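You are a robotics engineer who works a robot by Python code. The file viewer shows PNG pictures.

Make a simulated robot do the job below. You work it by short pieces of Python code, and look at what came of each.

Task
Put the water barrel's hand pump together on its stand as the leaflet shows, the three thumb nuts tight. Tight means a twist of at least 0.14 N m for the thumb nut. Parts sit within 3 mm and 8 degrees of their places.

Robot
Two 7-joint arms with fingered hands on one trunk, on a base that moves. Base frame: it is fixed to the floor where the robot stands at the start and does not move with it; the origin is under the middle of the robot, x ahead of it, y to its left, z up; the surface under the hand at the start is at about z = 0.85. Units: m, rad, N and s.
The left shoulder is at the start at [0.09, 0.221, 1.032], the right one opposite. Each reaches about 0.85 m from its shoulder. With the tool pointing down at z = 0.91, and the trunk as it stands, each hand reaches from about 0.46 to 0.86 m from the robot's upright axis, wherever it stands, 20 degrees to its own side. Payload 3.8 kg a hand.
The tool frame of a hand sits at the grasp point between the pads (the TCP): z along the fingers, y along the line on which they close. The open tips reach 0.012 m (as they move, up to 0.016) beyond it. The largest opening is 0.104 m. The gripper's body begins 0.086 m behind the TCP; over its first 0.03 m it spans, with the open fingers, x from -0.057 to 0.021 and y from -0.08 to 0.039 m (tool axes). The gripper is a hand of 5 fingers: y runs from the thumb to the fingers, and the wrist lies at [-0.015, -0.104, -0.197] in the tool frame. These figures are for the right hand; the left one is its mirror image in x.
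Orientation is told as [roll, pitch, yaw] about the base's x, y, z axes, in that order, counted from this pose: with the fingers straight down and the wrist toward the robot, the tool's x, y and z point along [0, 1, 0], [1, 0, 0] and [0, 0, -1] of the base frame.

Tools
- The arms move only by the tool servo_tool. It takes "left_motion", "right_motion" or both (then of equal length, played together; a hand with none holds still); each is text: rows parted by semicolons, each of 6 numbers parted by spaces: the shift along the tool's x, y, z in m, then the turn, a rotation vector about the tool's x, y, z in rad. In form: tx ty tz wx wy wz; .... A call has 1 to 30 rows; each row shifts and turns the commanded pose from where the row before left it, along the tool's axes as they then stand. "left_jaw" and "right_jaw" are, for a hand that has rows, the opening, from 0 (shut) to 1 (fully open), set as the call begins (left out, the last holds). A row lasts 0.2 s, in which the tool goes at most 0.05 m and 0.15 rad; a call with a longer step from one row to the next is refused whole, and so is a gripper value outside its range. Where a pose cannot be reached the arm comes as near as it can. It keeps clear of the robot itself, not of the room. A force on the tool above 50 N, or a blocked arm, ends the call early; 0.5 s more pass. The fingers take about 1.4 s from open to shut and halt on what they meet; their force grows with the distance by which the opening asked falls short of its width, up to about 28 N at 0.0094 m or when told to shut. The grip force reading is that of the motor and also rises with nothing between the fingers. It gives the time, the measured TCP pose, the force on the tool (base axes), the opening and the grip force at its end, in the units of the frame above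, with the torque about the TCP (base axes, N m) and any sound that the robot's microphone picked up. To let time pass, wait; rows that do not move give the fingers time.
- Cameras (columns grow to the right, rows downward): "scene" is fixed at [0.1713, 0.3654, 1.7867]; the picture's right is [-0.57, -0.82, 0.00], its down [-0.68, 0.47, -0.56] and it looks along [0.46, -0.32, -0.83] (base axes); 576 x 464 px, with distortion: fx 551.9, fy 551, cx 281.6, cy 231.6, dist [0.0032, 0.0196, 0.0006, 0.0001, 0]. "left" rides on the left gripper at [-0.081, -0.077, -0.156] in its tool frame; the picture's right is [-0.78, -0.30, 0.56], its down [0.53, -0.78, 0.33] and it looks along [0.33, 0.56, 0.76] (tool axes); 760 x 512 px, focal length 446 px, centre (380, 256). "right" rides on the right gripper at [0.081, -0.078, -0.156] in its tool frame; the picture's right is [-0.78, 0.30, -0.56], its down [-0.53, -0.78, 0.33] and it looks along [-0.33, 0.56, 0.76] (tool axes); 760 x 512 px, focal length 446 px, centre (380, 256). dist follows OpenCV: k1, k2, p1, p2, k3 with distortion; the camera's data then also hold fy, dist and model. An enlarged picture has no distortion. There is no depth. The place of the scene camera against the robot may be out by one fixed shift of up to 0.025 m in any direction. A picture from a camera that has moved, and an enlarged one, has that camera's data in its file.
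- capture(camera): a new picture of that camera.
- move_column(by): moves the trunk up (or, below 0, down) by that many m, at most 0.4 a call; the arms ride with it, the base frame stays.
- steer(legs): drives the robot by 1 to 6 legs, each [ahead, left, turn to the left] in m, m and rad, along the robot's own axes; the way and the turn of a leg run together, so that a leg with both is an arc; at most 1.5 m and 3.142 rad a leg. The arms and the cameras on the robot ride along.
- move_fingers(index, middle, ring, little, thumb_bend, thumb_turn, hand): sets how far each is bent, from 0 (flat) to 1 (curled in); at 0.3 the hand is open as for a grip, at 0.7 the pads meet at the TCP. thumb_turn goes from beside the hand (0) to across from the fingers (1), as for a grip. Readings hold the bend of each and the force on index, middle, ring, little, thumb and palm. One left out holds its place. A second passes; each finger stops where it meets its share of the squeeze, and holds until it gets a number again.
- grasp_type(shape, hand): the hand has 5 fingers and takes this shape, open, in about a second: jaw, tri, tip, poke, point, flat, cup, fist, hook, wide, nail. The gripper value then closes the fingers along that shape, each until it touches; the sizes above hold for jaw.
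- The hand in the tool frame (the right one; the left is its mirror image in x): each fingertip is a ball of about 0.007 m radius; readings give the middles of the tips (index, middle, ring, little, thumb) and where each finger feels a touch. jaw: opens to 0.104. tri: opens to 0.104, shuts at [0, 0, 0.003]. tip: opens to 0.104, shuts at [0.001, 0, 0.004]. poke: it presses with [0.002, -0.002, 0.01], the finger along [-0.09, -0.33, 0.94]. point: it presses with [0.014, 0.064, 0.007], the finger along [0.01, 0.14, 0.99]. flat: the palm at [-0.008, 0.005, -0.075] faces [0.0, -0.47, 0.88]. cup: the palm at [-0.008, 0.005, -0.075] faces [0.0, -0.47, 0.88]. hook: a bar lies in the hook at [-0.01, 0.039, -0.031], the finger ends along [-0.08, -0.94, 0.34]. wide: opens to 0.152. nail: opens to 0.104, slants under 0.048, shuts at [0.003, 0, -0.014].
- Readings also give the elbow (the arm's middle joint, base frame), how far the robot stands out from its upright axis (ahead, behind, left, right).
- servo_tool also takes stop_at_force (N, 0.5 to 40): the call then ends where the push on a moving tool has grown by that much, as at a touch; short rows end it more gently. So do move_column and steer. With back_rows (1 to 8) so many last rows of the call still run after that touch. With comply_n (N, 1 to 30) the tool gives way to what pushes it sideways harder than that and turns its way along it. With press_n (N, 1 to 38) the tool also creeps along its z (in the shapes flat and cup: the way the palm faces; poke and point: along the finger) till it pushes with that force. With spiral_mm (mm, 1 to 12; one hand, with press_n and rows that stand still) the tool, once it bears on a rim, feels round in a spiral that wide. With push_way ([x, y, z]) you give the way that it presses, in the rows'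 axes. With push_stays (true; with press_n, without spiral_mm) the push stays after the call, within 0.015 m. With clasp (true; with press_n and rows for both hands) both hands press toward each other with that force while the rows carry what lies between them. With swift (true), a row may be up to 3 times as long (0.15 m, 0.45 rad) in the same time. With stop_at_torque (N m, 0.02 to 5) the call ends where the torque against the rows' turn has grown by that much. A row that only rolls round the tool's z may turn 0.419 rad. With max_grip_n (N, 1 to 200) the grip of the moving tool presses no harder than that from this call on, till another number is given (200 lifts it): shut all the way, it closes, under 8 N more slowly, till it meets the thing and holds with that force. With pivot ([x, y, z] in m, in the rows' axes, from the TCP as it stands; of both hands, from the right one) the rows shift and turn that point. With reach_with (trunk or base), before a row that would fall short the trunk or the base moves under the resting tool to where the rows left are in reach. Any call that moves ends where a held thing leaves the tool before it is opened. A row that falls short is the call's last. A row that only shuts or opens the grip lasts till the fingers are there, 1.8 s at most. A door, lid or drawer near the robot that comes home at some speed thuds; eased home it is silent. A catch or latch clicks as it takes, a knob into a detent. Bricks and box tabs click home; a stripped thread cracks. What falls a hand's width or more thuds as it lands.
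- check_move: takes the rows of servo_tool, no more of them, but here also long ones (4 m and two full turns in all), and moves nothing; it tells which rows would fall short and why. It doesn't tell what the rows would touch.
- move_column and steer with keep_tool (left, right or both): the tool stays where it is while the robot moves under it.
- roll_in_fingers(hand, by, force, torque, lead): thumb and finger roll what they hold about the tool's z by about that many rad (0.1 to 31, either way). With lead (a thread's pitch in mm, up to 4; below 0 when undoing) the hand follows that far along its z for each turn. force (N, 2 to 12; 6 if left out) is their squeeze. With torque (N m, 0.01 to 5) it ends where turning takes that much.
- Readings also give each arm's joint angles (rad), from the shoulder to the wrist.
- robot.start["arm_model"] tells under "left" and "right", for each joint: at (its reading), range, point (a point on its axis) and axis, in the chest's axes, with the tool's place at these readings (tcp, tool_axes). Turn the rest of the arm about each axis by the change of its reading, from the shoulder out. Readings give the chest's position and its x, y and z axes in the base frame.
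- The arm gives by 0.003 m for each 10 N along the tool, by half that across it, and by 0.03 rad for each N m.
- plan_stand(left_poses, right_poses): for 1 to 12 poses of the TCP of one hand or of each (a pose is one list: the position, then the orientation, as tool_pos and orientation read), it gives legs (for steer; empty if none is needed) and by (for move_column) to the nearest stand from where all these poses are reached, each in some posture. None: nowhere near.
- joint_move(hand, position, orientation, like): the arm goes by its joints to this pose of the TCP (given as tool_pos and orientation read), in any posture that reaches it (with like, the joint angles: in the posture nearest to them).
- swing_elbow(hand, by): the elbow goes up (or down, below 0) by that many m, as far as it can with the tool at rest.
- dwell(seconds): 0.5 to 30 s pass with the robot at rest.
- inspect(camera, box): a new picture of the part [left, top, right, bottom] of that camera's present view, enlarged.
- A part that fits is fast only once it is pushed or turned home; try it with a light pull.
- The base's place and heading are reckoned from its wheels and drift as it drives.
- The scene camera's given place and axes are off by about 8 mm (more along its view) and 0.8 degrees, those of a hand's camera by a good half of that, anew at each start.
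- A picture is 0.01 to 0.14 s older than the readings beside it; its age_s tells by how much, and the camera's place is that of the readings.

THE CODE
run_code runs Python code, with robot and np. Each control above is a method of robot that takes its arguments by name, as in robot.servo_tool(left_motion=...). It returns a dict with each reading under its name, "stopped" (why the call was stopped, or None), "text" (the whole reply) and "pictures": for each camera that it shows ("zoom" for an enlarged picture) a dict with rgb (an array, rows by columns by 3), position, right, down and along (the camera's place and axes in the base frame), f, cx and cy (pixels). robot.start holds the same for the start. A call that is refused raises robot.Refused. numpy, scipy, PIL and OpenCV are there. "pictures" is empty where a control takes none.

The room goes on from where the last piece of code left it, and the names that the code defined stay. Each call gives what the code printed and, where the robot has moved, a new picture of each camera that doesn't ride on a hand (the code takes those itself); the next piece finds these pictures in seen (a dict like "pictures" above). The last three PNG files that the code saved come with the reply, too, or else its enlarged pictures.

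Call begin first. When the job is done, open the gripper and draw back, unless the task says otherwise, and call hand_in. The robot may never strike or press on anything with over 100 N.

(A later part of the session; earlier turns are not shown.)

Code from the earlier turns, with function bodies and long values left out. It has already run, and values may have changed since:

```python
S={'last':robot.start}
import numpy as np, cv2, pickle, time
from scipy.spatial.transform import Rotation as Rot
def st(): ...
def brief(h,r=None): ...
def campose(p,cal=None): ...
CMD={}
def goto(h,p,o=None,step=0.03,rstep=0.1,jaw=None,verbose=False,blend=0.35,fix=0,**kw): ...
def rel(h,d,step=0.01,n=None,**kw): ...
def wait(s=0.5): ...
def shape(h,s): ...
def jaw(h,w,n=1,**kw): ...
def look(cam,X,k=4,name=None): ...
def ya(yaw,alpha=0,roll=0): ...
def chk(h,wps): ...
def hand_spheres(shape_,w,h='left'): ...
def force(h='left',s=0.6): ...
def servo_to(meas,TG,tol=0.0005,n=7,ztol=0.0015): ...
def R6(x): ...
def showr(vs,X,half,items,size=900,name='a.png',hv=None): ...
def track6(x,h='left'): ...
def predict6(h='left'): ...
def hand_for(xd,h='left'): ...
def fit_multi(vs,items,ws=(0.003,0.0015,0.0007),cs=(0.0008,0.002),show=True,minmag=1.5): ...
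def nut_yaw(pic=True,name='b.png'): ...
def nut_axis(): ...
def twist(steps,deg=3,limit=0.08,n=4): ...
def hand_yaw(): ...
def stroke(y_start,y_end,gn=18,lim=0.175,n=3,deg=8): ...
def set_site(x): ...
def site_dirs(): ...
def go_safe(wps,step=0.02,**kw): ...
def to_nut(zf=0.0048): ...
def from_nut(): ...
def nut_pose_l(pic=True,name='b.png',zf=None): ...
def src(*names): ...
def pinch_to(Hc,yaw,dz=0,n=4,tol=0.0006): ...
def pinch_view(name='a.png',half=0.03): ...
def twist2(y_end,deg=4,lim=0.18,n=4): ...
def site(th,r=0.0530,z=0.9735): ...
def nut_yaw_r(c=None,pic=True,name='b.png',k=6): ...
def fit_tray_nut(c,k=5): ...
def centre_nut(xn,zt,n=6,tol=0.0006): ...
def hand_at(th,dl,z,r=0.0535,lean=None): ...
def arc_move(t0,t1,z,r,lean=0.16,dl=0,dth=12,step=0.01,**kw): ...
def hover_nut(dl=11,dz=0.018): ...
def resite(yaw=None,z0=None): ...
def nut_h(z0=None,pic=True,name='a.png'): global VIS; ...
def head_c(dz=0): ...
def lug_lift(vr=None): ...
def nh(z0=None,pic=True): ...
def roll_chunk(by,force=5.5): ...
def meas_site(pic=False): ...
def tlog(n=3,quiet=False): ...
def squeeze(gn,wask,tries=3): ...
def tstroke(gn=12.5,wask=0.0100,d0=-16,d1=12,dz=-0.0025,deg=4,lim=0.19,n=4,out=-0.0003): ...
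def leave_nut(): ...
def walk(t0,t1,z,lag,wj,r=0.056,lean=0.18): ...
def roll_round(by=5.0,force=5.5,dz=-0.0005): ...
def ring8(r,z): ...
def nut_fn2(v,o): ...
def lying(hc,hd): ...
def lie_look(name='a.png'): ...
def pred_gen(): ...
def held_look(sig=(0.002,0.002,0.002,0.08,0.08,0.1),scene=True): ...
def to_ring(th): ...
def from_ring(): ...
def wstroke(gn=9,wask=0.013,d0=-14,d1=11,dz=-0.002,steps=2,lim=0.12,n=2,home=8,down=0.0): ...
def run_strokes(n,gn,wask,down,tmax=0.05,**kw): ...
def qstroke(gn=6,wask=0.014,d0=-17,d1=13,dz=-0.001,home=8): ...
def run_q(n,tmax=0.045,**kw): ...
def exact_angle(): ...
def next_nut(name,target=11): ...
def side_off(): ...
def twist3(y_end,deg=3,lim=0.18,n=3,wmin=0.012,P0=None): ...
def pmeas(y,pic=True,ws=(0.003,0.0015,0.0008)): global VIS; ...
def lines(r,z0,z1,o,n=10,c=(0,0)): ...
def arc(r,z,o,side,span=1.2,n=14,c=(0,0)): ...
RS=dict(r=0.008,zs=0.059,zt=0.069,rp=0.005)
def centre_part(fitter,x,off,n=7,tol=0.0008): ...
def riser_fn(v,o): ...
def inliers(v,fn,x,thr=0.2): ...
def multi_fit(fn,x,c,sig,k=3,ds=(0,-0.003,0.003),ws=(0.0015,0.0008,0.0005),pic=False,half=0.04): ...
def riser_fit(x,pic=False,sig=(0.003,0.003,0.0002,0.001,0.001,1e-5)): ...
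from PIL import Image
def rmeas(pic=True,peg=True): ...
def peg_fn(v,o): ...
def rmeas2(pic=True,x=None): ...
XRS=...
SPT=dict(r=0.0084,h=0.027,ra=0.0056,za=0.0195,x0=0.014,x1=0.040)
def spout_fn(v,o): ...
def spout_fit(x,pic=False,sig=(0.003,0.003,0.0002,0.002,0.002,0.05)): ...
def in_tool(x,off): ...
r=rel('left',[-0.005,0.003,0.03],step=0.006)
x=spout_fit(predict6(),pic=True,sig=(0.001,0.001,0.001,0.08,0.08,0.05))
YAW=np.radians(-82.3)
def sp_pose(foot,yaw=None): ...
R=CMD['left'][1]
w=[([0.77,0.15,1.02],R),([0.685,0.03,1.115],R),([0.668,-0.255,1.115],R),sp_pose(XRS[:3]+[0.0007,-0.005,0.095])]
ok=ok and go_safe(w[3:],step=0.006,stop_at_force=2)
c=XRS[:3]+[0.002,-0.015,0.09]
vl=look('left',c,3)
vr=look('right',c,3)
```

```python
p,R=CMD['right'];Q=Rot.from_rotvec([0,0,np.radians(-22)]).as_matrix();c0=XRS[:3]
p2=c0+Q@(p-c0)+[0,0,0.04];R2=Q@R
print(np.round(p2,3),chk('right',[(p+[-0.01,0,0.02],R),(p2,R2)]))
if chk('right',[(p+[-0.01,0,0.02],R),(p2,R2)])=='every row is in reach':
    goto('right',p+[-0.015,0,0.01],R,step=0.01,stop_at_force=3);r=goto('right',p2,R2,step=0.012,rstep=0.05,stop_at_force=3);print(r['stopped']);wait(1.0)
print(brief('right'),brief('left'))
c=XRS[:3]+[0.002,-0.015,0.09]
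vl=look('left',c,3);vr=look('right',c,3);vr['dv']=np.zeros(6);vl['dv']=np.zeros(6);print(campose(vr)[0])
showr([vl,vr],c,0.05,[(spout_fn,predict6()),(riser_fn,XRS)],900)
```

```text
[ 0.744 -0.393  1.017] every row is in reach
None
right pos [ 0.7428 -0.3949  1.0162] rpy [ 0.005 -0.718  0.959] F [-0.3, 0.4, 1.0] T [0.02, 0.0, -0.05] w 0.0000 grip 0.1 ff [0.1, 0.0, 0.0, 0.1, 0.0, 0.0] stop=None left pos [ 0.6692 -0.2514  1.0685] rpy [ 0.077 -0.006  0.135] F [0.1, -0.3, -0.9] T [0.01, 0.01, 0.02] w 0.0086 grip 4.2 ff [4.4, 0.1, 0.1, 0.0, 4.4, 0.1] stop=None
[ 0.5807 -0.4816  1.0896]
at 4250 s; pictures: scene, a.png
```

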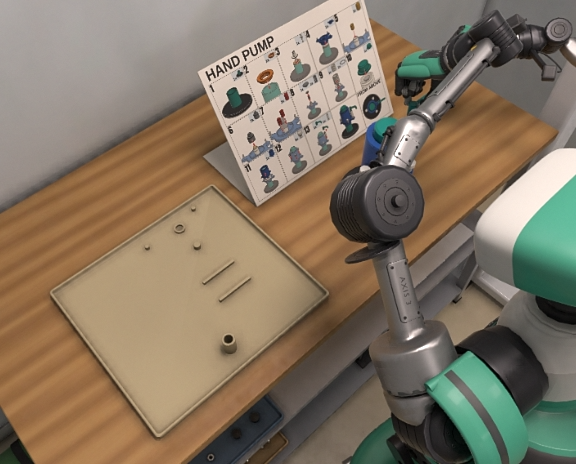

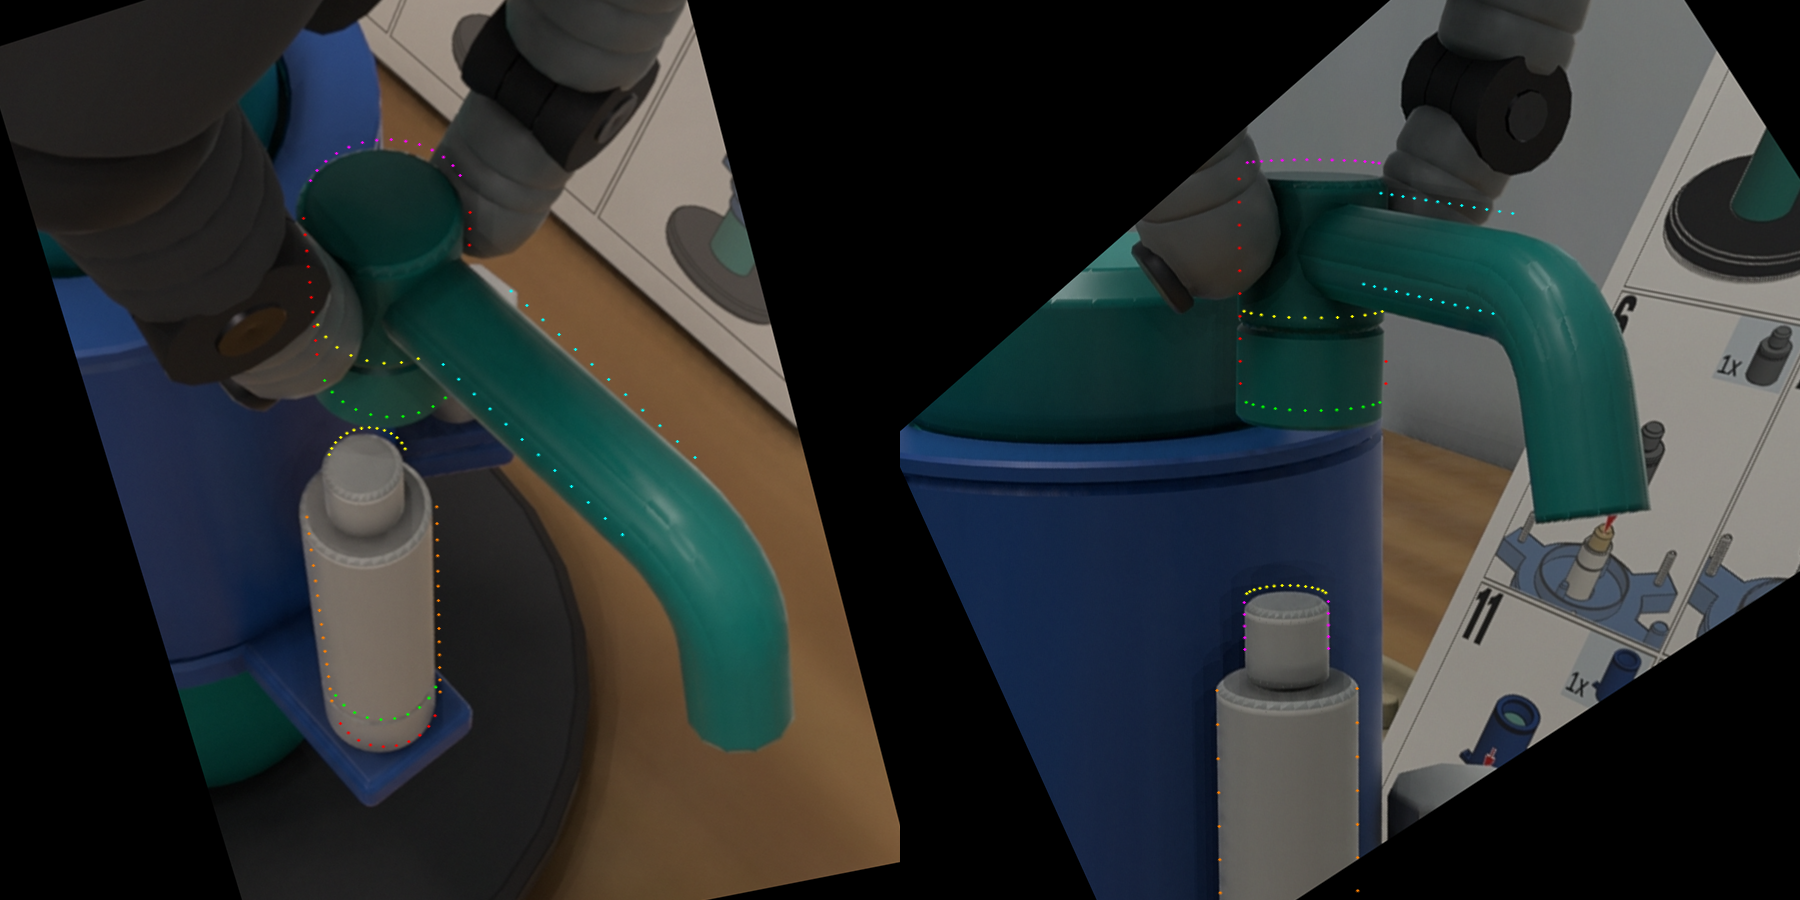

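```python
def rtop_fn(v,o):
    out=[('body',lines(RS['r'],0.004 if v['cam']=='left' else 0.03,RS['zs']-0.002,o,12))]
    g=S.get('gap',0.03)   # spout foot above the shoulder
    if v['cam']=='left':
        out+=[('foot',arc(RS['r']-0.0002,0.0003,o,'near',1.1,10)),('groove',arc(RS['r'],0.0108,o,'near',1.1,10))]
        if g>0.028: out.append(('ptop',arc(RS['rp']-0.0001,RS['zt']-0.0003,o,'far',1.3,14)))
    else:
        if g>0.013: out.append(('ptop',arc(RS['rp']-0.0005,RS['zt']-0.0002,o,'far',1.2,12)))
        if g>0.006: out.append(('peg',lines(RS['rp'],RS['zs']+0.0035,RS['zs']+min(g-0.002,0.0085),o,5)))
    return out
S['dvr3']=np.zeros(6);S['gap']=0.035
def smeas(pic=True,x=None,ws=(0.002,0.001,0.0005),show=False):
    global XRS
    x=predict6() if x is None else x
    c=XRS[:3]+[0.002,-0.012,0.075];S['gap']=x[2]-XRS[2]-0.06
    vl=look('left',c+[0,0,-0.005],3);vr=look('right',c,3.5);vr['dv']=S['dvr3'].copy();vl['dv']=np.zeros(6)
    g,x=fit_multi([vl,vr],[(rtop_fn,XRS.copy(),(0.001,0.001,0.0003,0.01,0.01,1e-5)),(spout_fn,x,(0.002,0.002,0.002,0.04,0.04,0.04))],ws=ws,show=show)
    tp=g[:3]+R6(g)@[0,0,0.065];e=x[:3]-tp
    print('top',np.round(tp,4),'rel xy',np.round(e[:2]*1000,1),'gap %.1f'%((e[2]+0.005)*1000),'tilt',np.round(x[3:5],3),'yaw %.1f'%np.degrees(x[5]),'inl',[int(inliers(v,spout_fn,x)) for v in (vl,vr)],[int(inliers(v,rtop_fn,g)) for v in (vl,vr)],'w %.1f'%(st()['left_width']*1000))
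    if pic: showr([vl,vr],c,0.04,[(rtop_fn,g),(spout_fn,x)],900)
    S['xs']=x;S['g']=g;S['vr']=vr;S['vl']=vl
    return x,XRS[:3]+[0,0,0.065]+e
x=predict6();x[2]-=0.0015
x,b=smeas(x=x,ws=(0.003,0.0015,0.0007),show=True);track6(x);XRS=S['g'].copy();S['dvr3']=S['vr']['dv'].copy()
```

```text
l 0 body:0.09(24) foot:0.08(10) groove:0.31(5) ptop:0.03(14)
l 1 body:0.22(6) foot:0.03(9) groove:0.37(4) top:0.03(14) arm:0.25(24)
r 0 body:0.11(23) ptop:0.06(12) peg:0.02(10)
r 1 body:0.09(7) foot:0.18(11) groove:0.11(12) arm:0.03(14)
left dv [ 0.3 -0.1  0.8  1.2  0.1 -0.7]
right dv [ 0.  -0.4  0.1  0.3 -0.2  0.9]
top [ 0.665  -0.246   1.0156] rel xy [ 2.  -2.2] gap 31.5 tilt [-0.006  0.037] yaw -82.6 inl [36, 36] [50, 43] w 8.6
at 4250 s; pictures: a.png
```

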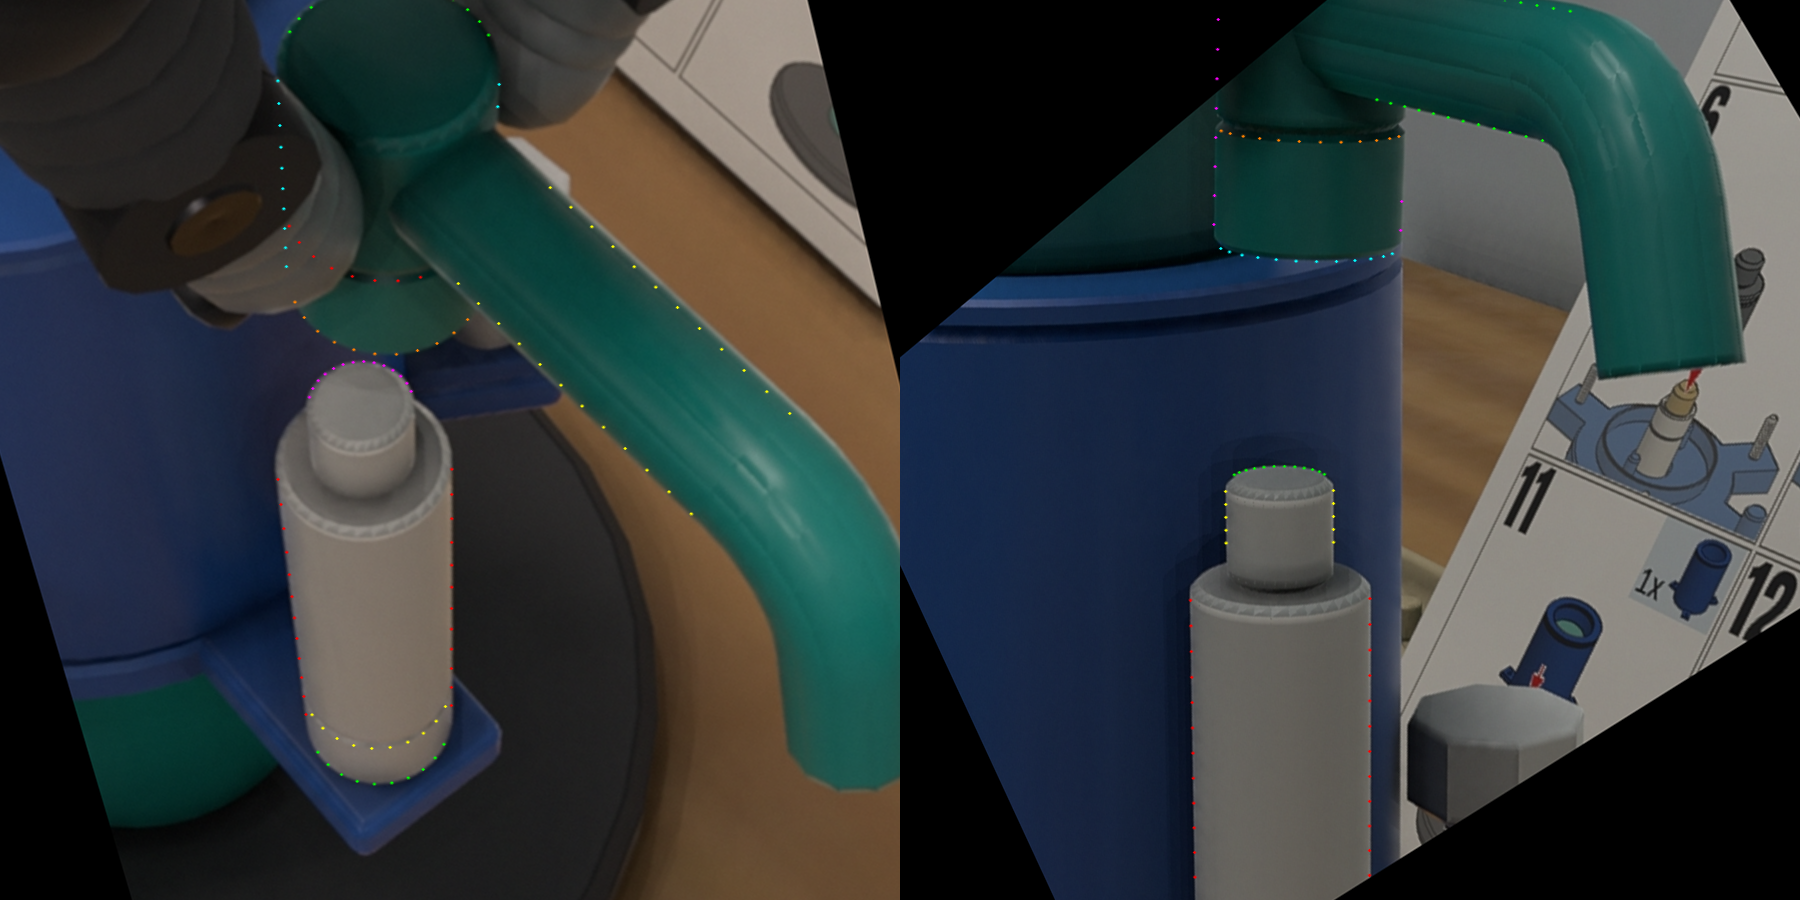

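```python
TG=XRS[:3]+[0,0,0.0735]
r=goto('left',*sp_pose(TG+[0,0,0.004]),step=0.003,stop_at_force=2);wait();print(r['stopped'])
x,b=servo_to(smeas,TG,tol=0.0005,n=7);print(brief('left'))
```

```text
None
top [ 0.6644 -0.2464  1.0157] rel xy [1.7 1.1] gap 17.6 tilt [0.01 0.  ] yaw -82.5 inl [34, 32] [36, 45] w 8.6
top [ 0.6645 -0.2467  1.0158] rel xy [-0.3 -0.9] gap 13.9 tilt [ 0.018 -0.017] yaw -82.2 inl [34, 35] [38, 37] w 8.6
top [ 0.6643 -0.2471  1.0156] rel xy [ 0.5 -0.6] gap 13.7 tilt [ 0.04  -0.039] yaw -81.3 inl [42, 29] [38, 33] w 8.6
top [ 0.6645 -0.2466  1.0157] rel xy [ 0.  -0.1] gap 13.8 tilt [ 0.02  -0.027] yaw -81.7 inl [49, 38] [37, 33] w 8.6
top [ 0.6645 -0.2467  1.0157] rel xy [ 0.  -0.1] gap 13.8 tilt [ 0.02  -0.029] yaw -81.7 inl [50, 37] [37, 33] w 8.6
left pos [ 0.6647 -0.2486  1.0491] rpy [ 0.08  -0.046  0.136] F [0.2, -0.3, -0.4] T [-0.01, 0.02, 0.01] w 0.0086 grip 3.9 ff [4.5, 0.0, 0.0, 0.0, 4.3, 0.1] stop=None
at 4256 s; pictures: scene, a.png
```

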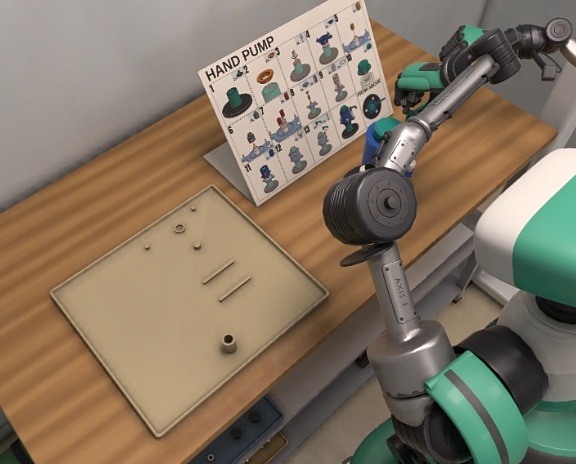

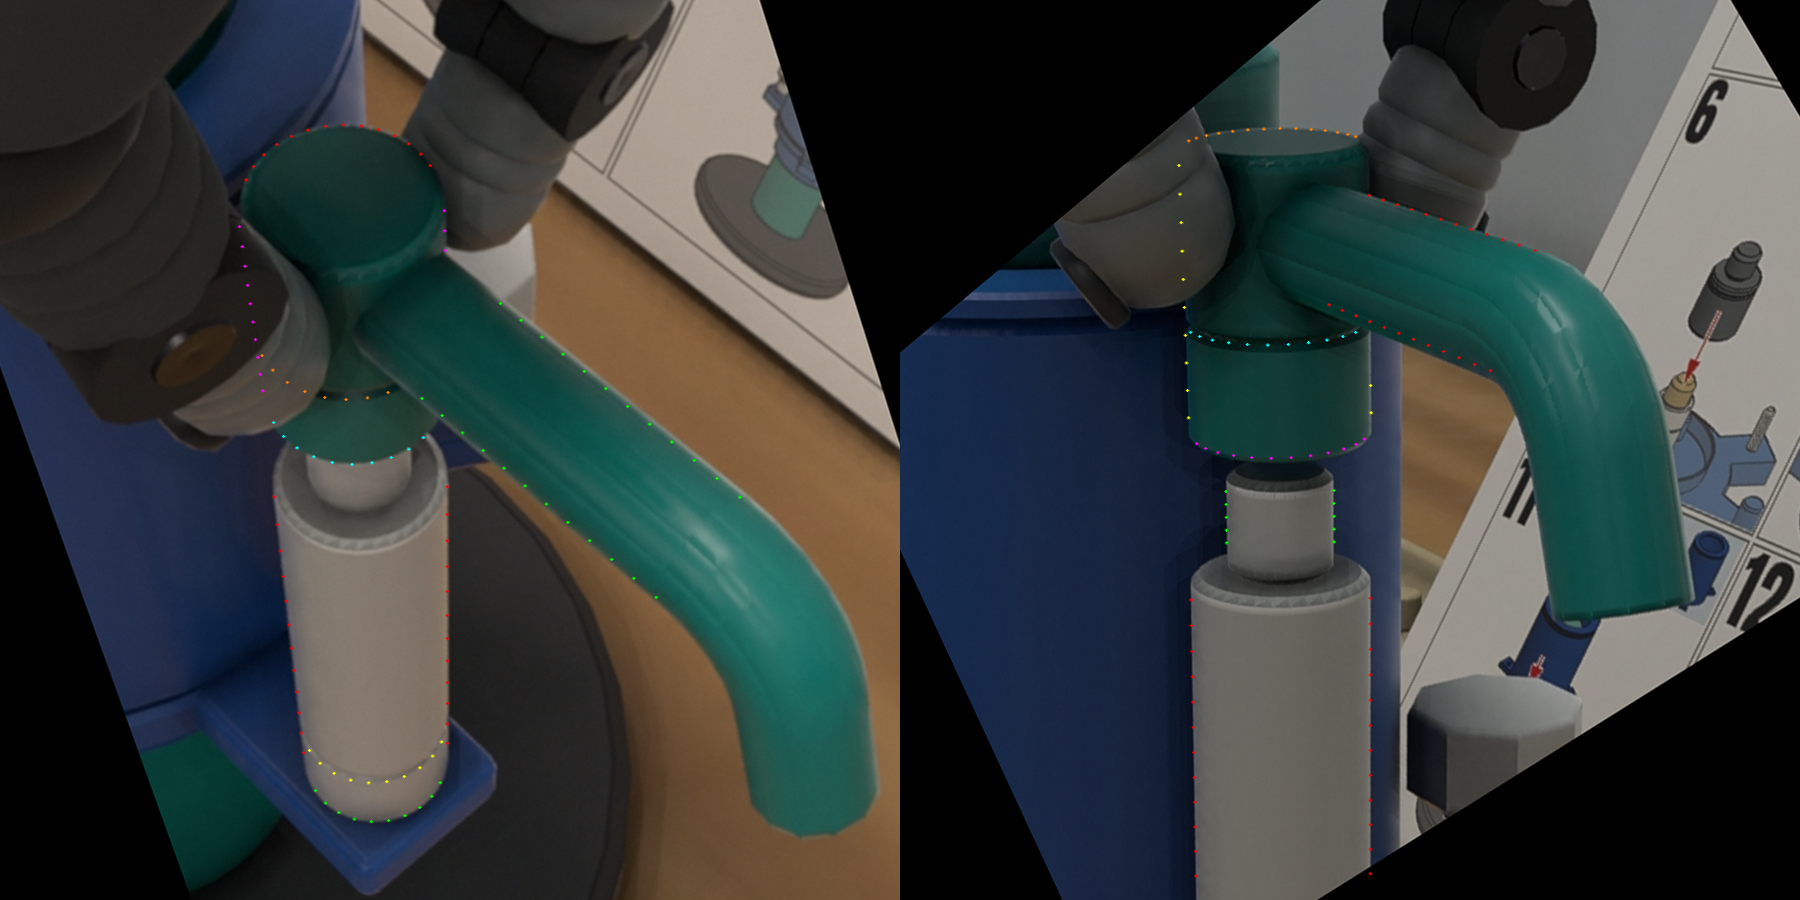

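```python
track6(x)
r=rel('left',[0,0,-0.0075],step=0.0012,stop_at_force=1.2);print(r['stopped']);wait()
print(force('left'),brief('left'));x,b=smeas()
```

```text
None
[-0.19  0.08 -0.23] left pos [ 0.6647 -0.2495  1.0423] rpy [ 0.08  -0.045  0.137] F [-0.8, 0.8, -0.5] T [-0.05, 0.03, 0.03] w 0.0086 grip 4.2 ff [4.5, 0.0, 0.1, 0.0, 4.4, 0.0] stop=None
top [ 0.6642 -0.2467  1.0156] rel xy [-0.5 -0.4] gap 7.2 tilt [ 0.014 -0.039] yaw -81.8 inl [42, 32] [38, 33] w 8.6
at 4259 s; pictures: scene, a.png
```

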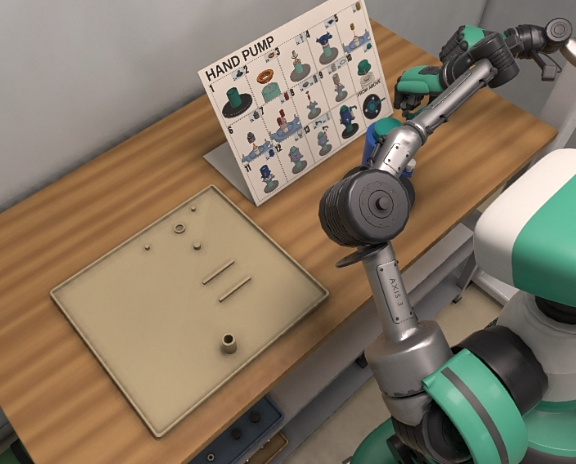

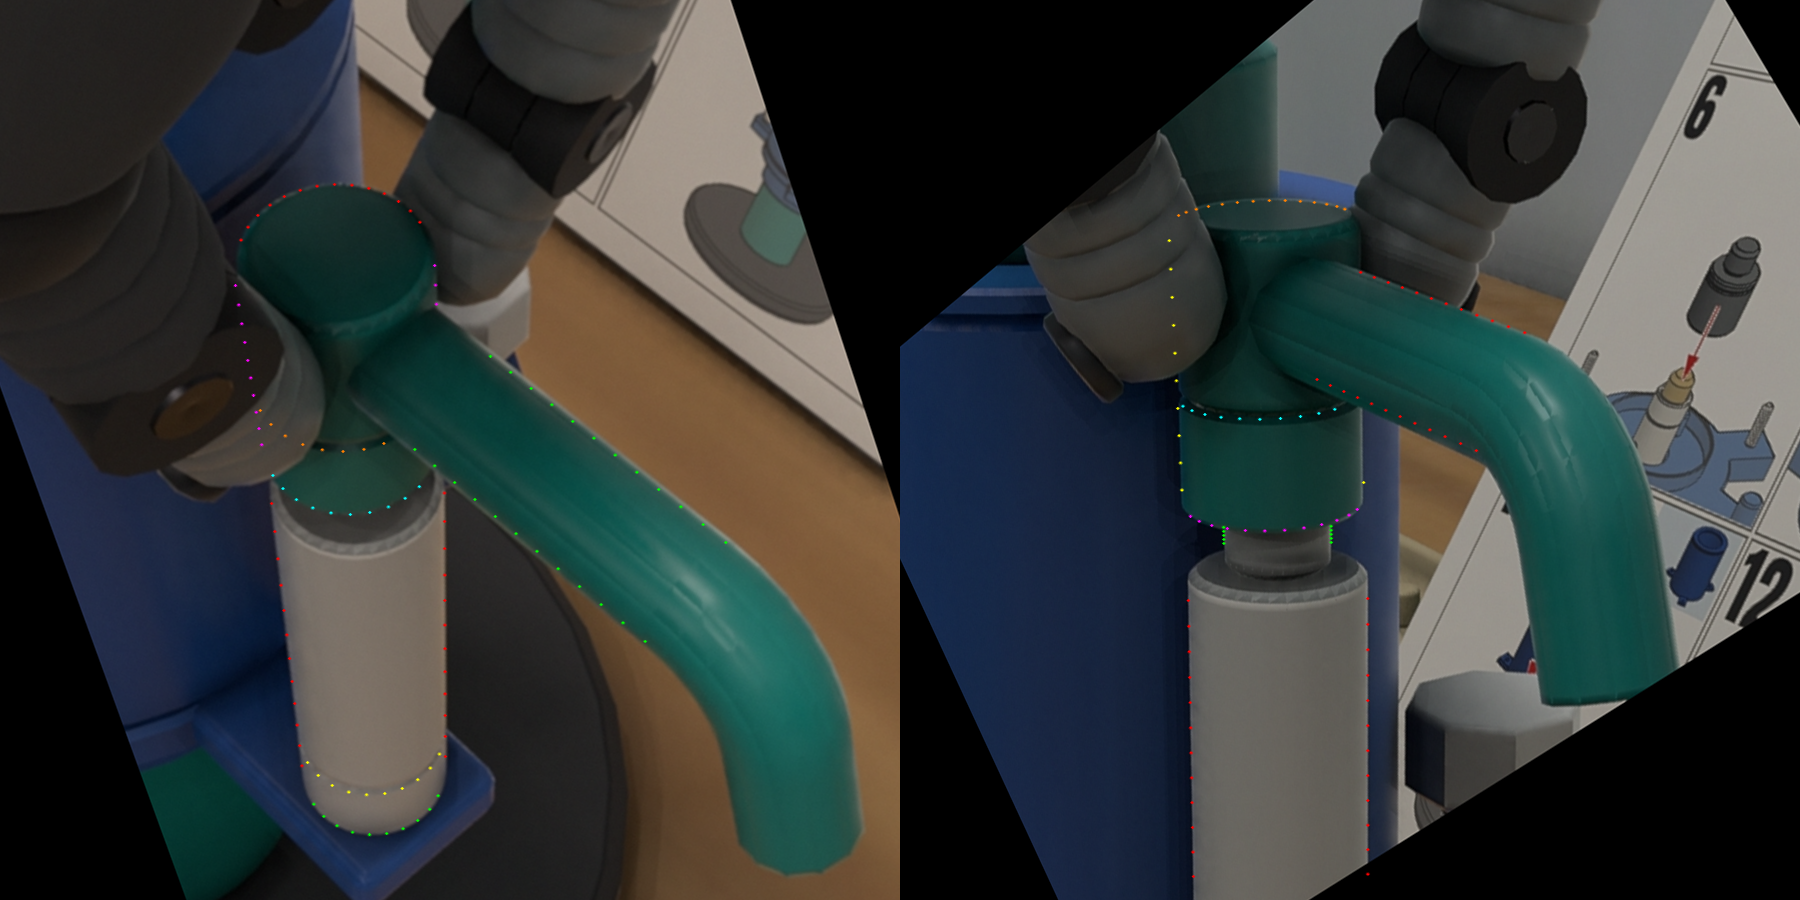

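```python
track6(x)
r=rel('left',[0.0004,0.0004,-0.005],step=0.001,stop_at_force=1.5);F=force('left');print(r['stopped'],F,brief('left'))
if not r['stopped']:
  for i in range(3):
    r=rel('left',[0,0,-0.0015],step=0.001,stop_at_force=1.5);F=force('left');print(r['stopped'],F,brief('left'))
    if r['stopped'] or F[2]>0.9: break
x,b=smeas()
```

```text
None [ 0.21 -0.25 -0.07] left pos [ 0.6662 -0.2482  1.0384] rpy [ 0.08  -0.046  0.134] F [0.0, 0.0, 0.8] T [0.03, 0.01, 0.0] w 0.0086 grip 4.3 ff [4.5, 0.1, 0.0, 0.1, 4.4, 0.1] stop=None
None [-0.25 -0.13  0.09] left pos [ 0.6638 -0.2489  1.0367] rpy [ 0.081 -0.046  0.136] F [-1.0, -0.2, 0.9] T [0.02, -0.02, 0.02] w 0.0086 grip 4.0 ff [4.5, 0.0, 0.1, 0.0, 4.5, 0.1] stop=None
None [-0.28 -0.1   1.09] left pos [ 0.6636 -0.2489  1.0353] rpy [ 0.081 -0.046  0.136] F [-0.1, 0.5, 0.7] T [0.02, 0.0, -0.04] w 0.0086 grip 4.3 ff [4.6, 0.1, 0.0, 0.0, 4.6, 0.0] stop=None
top [ 0.6642 -0.2473  1.0156] rel xy [-0.3 -0.3] gap 1.5 tilt [ 0.038 -0.05 ] yaw -80.8 inl [36, 35] [36, 22] w 8.6
at 4263 s; pictures: scene, a.png
```

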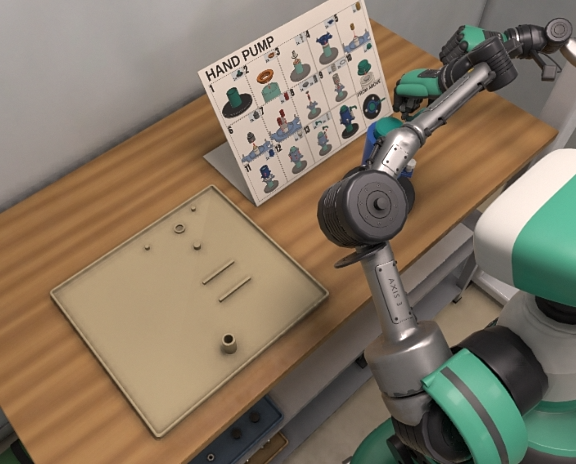

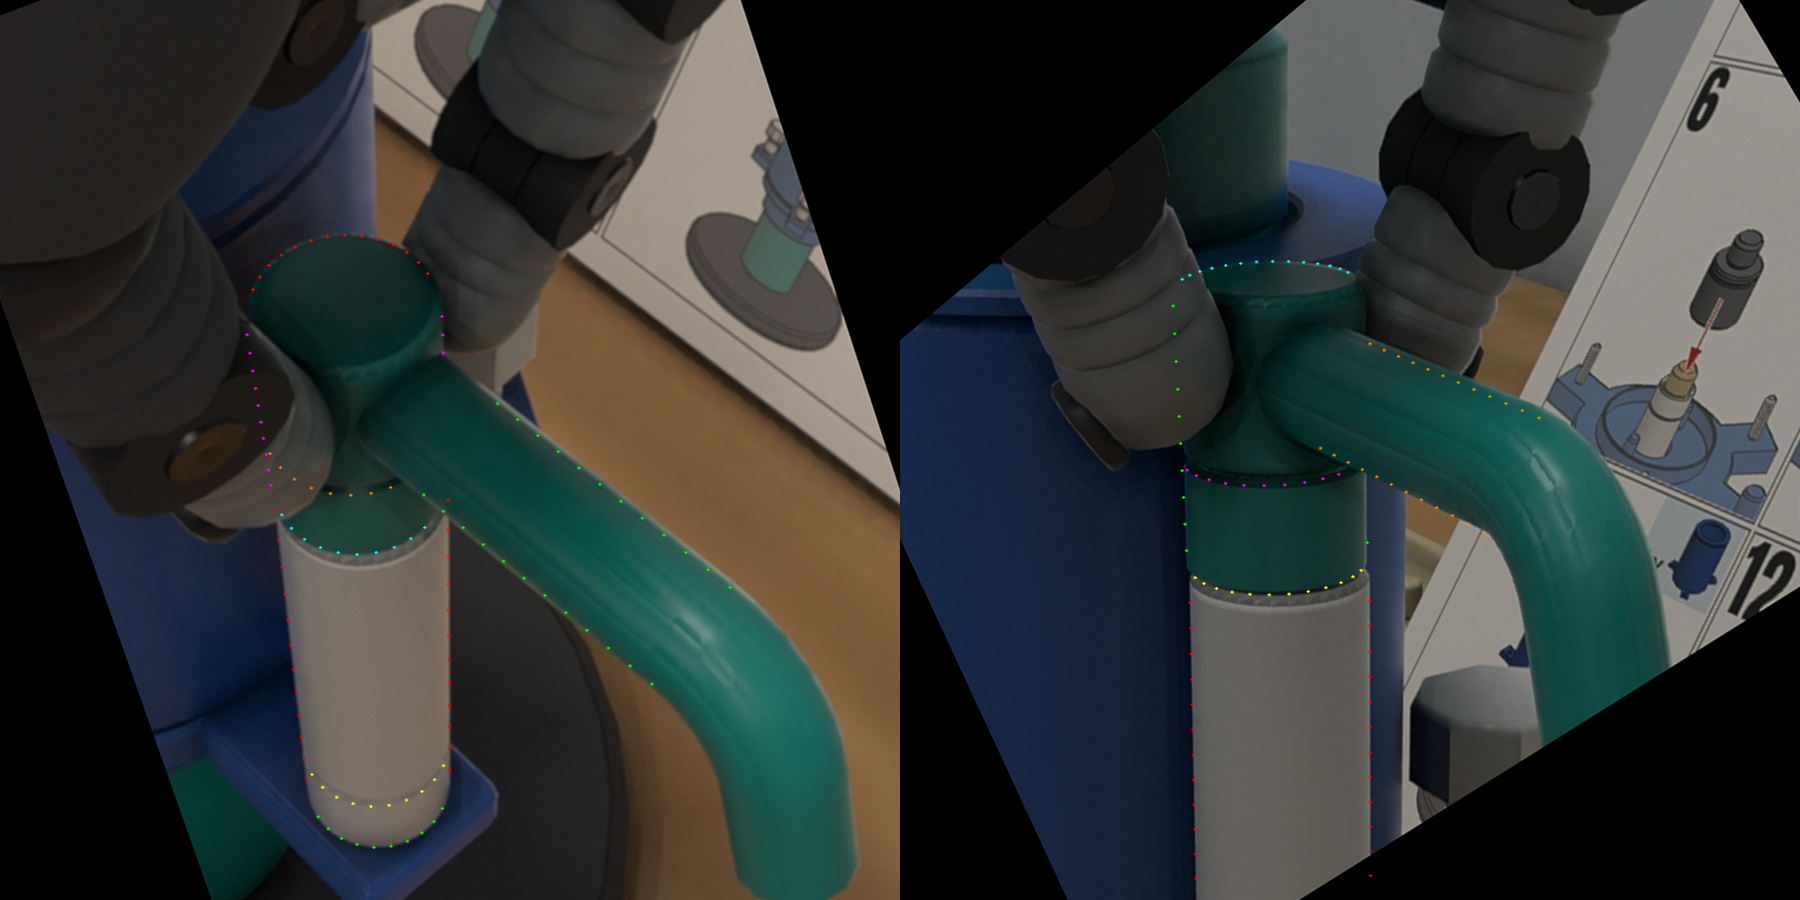

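```python
jaw('left',0.033,max_grip_n=4);wait(1.0);print(brief('left'),force('left'))
x,b=smeas(x=S['xs'].copy())
```

```text
left pos [ 0.6638 -0.2489  1.0349] rpy [ 0.08  -0.048  0.136] F [0.3, 0.5, -0.1] T [-0.01, 0.0, -0.01] w 0.0325 grip 0.0 ff [0.1, 0.0, 0.0, 0.0, 0.1, 0.0] stop=None [ 0.4  -0.2   0.09]
top [ 0.6659 -0.2464  1.0156] rel xy [-3.   0.6] gap 2.0 tilt [ 0.053 -0.07 ] yaw -80.0 inl [5, 12] [10, 0] w 32.5
at 4266 s; pictures: scene, a.png
```

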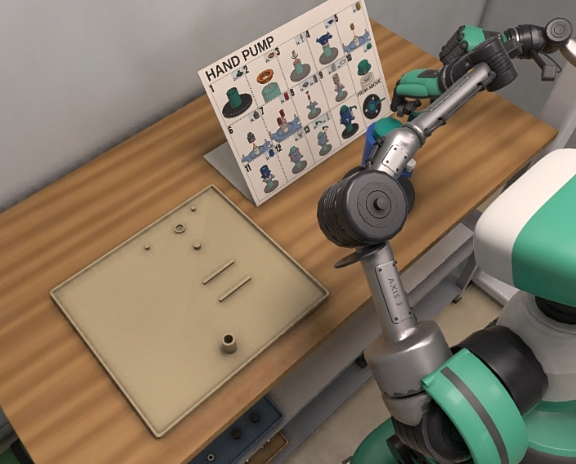

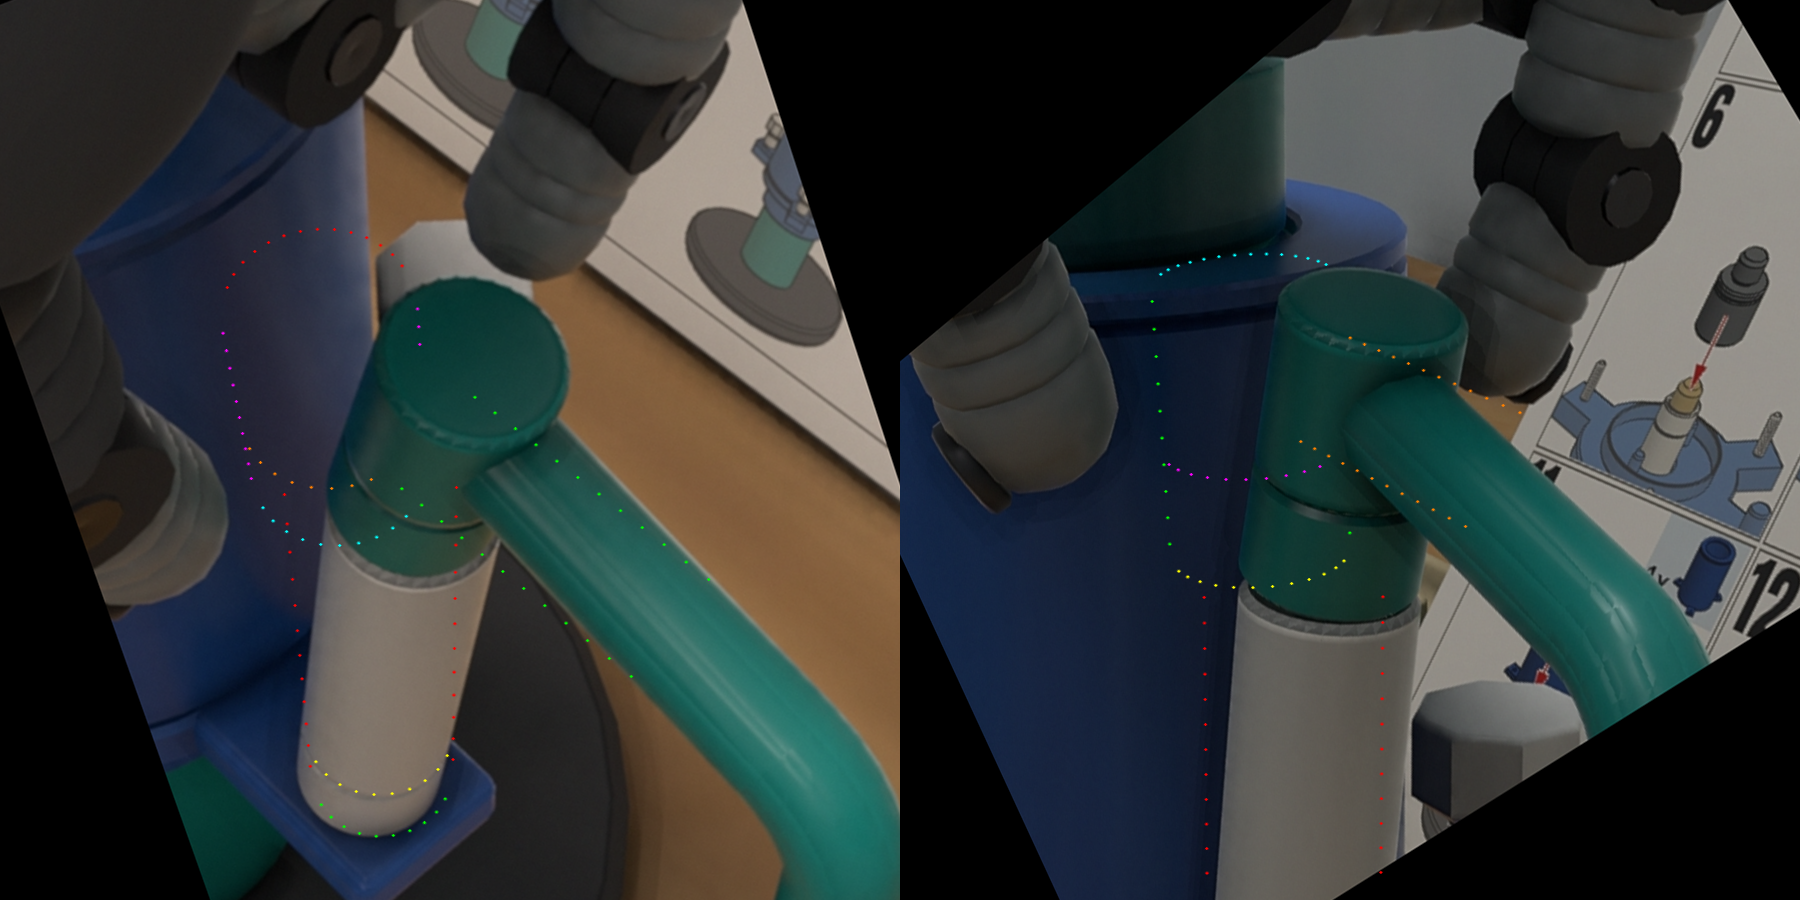

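```python
c=XRS[:3]+[0.002,-0.02,0.05]
vl=look('left',c,2.5);vr=look('right',c,2.5);vr['dv']=S['dvr3'].copy();vl['dv']=np.zeros(6)
S['gap']=0.0
def tiltpose(foot,t,hd,yaw): return np.r_[foot,-t*np.sin(hd),t*np.cos(hd),yaw]
best=None
for t1 in (0.08,0.11,0.14):
  for t2 in (0.2,0.26):
    g=tiltpose(XRS[:3]+[0,0,0.001],t1,np.radians(-80),0);x=tiltpose(g[:3]+R6(g)@[0,0,0.062],t2,np.radians(-78),np.radians(-80))
    vr['dv']=S['dvr3'].copy();vl['dv']=np.zeros(6)
    try: g,x=fit_multi([vl,vr],[(rtop_fn,g,(0.001,0.001,0.001,0.05,0.05,1e-5)),(spout_fn,x,(0.003,0.003,0.002,0.08,0.08,0.08))],ws=(0.003,0.0015,0.0007),show=False)
    except Exception as e: print(e);continue
    n=sum(inliers(v,spout_fn,x)+inliers(v,rtop_fn,g) for v in (vl,vr));print(t1,t2,n,np.round(g,4),np.round(x,4))
    if best is None or n>best[0]: best=(n,g,x,vl['dv'].copy(),vr['dv'].copy())
_,g,x,vl['dv'],vr['dv']=best
showr([vl,vr],c,0.06,[(rtop_fn,g),(spout_fn,x)],950)
```

```text
0.08 0.2 146 [ 0.6645 -0.246   0.9518  0.1351  0.0338 -0.    ] [ 0.6667 -0.2535  1.0134  0.2752  0.0513 -1.4322]
0.08 0.26 141 [ 0.6645 -0.2459  0.9518  0.1336  0.0351 -0.    ] [ 0.6668 -0.2534  1.0133  0.2742  0.0513 -1.4331]
0.11 0.2 136 [ 0.6646 -0.246   0.9518  0.1357  0.0336 -0.    ] [ 0.6668 -0.2535  1.0133  0.2687  0.0524 -1.4297]
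0.11 0.26 143 [ 0.6645 -0.246   0.9518  0.1347  0.0341 -0.    ] [ 0.6668 -0.2535  1.0134  0.2759  0.0513 -1.4319]
0.14 0.2 145 [ 0.6646 -0.246   0.9517  0.1353  0.0328 -0.    ] [ 0.6667 -0.2537  1.0134  0.2745  0.0515 -1.433 ]
0.14 0.26 145 [ 0.6646 -0.246   0.9518  0.136   0.0329 -0.    ] [ 0.6668 -0.2537  1.0135  0.2755  0.0502 -1.4329]
at 4266 s; pictures: a.png
```

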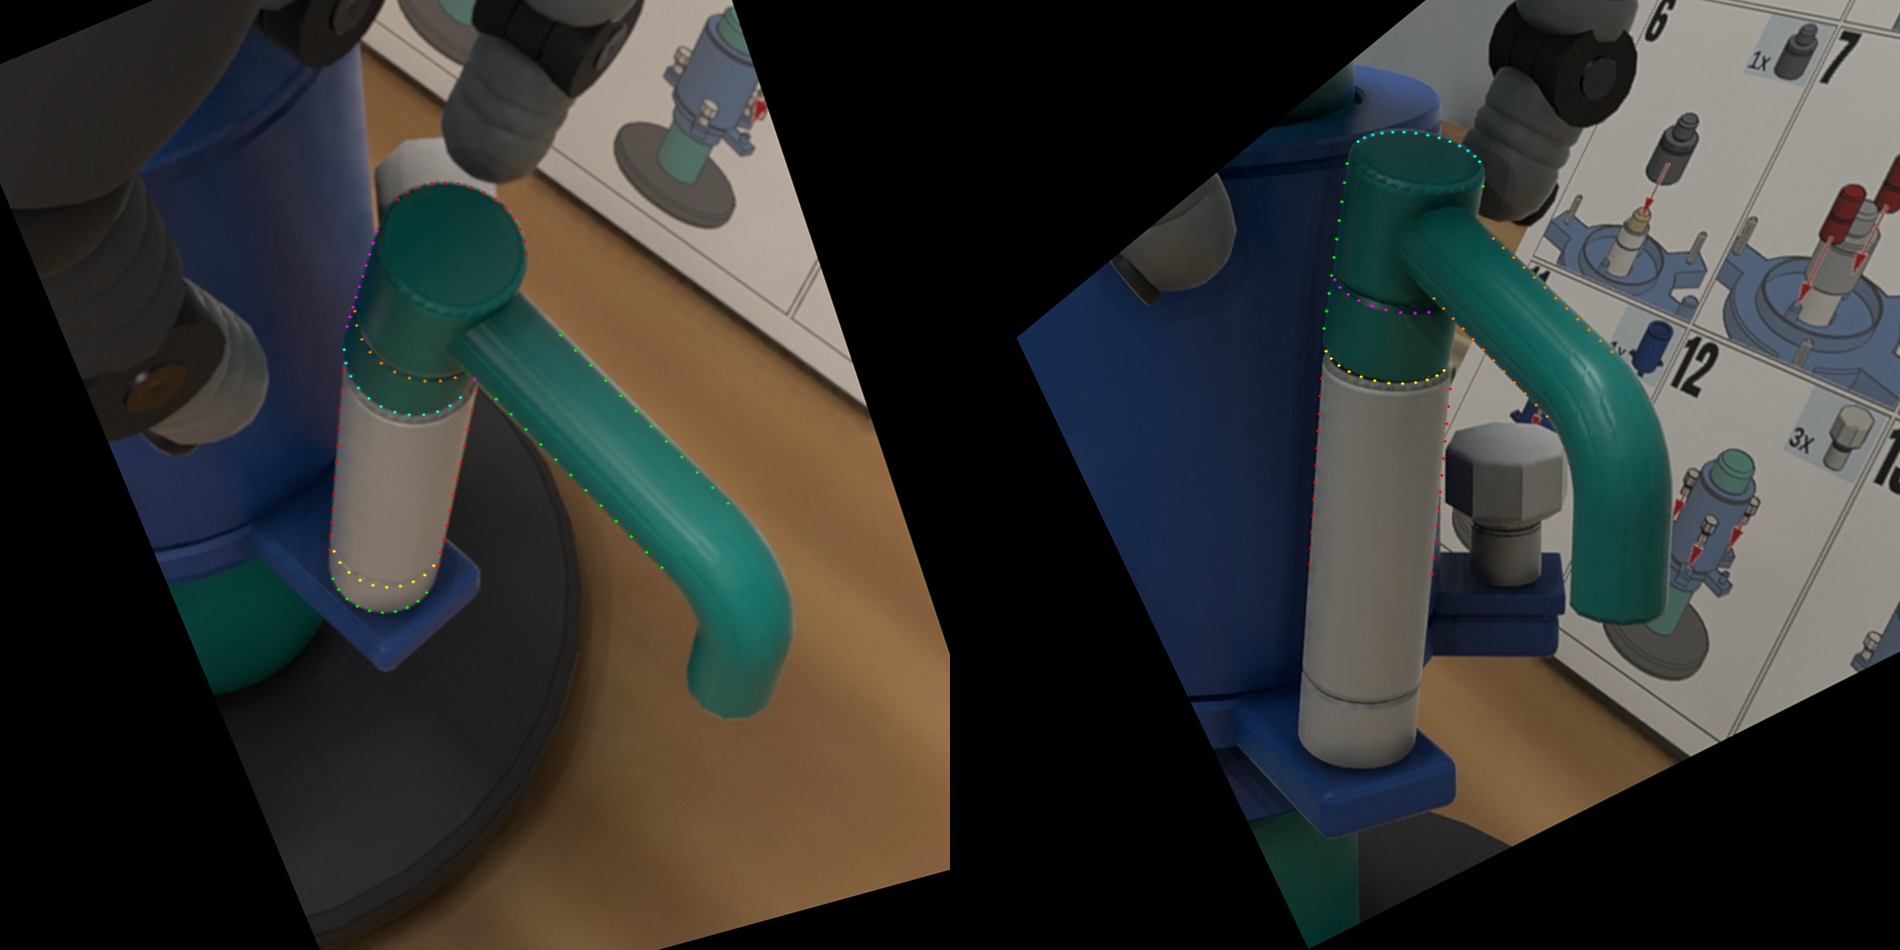

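```python
GT,XT=g.copy(),x.copy()
def stack(pic=True,g=None,x=None,ws=(0.003,0.0015,0.0007),half=0.06):
    g=GT.copy() if g is None else g;x=XT.copy() if x is None else x
    c=XRS[:3]+[0.002,-0.02,0.05];S['gap']=0.0
    vl=look('left',c,2.5);vr=look('right',c,2.5);vr['dv']=S['dvr3'].copy();vl['dv']=np.zeros(6)
    g,x=fit_multi([vl,vr],[(rtop_fn,g,(0.001,0.001,0.001,0.05,0.05,1e-5)),(spout_fn,x,(0.003,0.003,0.002,0.08,0.08,0.08))],ws=ws,show=False)
    print('riser',np.round(g[:5],4),'spout',np.round(x[:5],4),'yaw %.1f'%np.degrees(x[5]),'inl',[int(inliers(v,spout_fn,x)) for v in (vl,vr)],[int(inliers(v,rtop_fn,g)) for v in (vl,vr)])
    if pic: showr([vl,vr],c+[0,0.005,0.015],half,[(rtop_fn,g),(spout_fn,x)],950)
    S['vl'],S['vr']=vl,vr
    return g,x
r=rel('left',[0,0.002,0.04],step=0.004,stop_at_force=1.5);print(r['stopped'])
shape('left','poke');r=wait();print(np.round(np.array(r['left_fingertips'])*1000,1),r['left_bend'])
FD=np.array([0.09,-0.33,0.94]);FD/=np.linalg.norm(FD);PK=np.array([-0.002,-0.002,0.010])
def poke_R(psi,frac=1.0):
    R=ya(psi);a=R@FD;ax=np.cross(a,[0,0,-1.]);return Rot.from_rotvec(ax/np.linalg.norm(ax)*np.arcsin(np.linalg.norm(ax))*frac).as_matrix()@R
RPK=poke_R(0.136);TOPT=XT[:3]+R6(XT)@[0,0,SPT['h']];print(TOPT)
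print(chk('left',[(TOPT+[0,0,0.03]-RPK@PK,RPK),(TOPT-RPK@PK,RPK),(TOPT+[-0.004,0.015,-0.003]-RPK@PK,RPK)]))
try:
    sp_=hand_spheres('poke',0.0);W=(XRS[:3]+[0,0,0.086]-RPK@PK)+sp_[:,:3]@RPK.T;rr=np.hypot(W[:,0]-0.6584,W[:,1]+0.1845)
    d=np.minimum(np.hypot(np.maximum(rr-0.027,0),np.maximum(W[:,2]-1.0575,0)),np.hypot(np.maximum(rr-0.0403,0),np.maximum(W[:,2]-1.0335,0)))-sp_[:,3];print('clear',np.sort(np.round(d*1000,1))[:6],np.round(sp_[np.argsort(d)[:6]]*1000))
except Exception as e: print(e)
g,x=stack()
```

```text
None
[[ -2.4   0.9   3.8]
 [  8.8  -4.  -46.8]
 [ 24.6  -8.4 -54.8]
 [ 37.5  -9.1 -62.4]
 [ -7.1  -3.2 -39.6]] [0.71, 0.93, 0.95, 0.96, 1.0, 1.0]
[ 0.6681 -0.261   1.0399]
every row is in reach
clear [-7.  -4.2 -4.2 -3.5 -2.8 -1.8] [[ 43.   7. -13.   7.]
 [ 28.  14. -10.   8.]
 [ 28.  14. -10.   8.]
 [ 28.  10.  -4.   8.]
 [ 28.   7.   1.   7.]
 [ 43.  10. -18.   8.]]
riser [ 0.6643 -0.2462  0.9519  0.1289  0.0356] spout [ 0.6666 -0.2535  1.0135  0.2669  0.0539] yaw -82.1 inl [49, 38] [34, 18]
at 4271 s; pictures: scene, a.png
```

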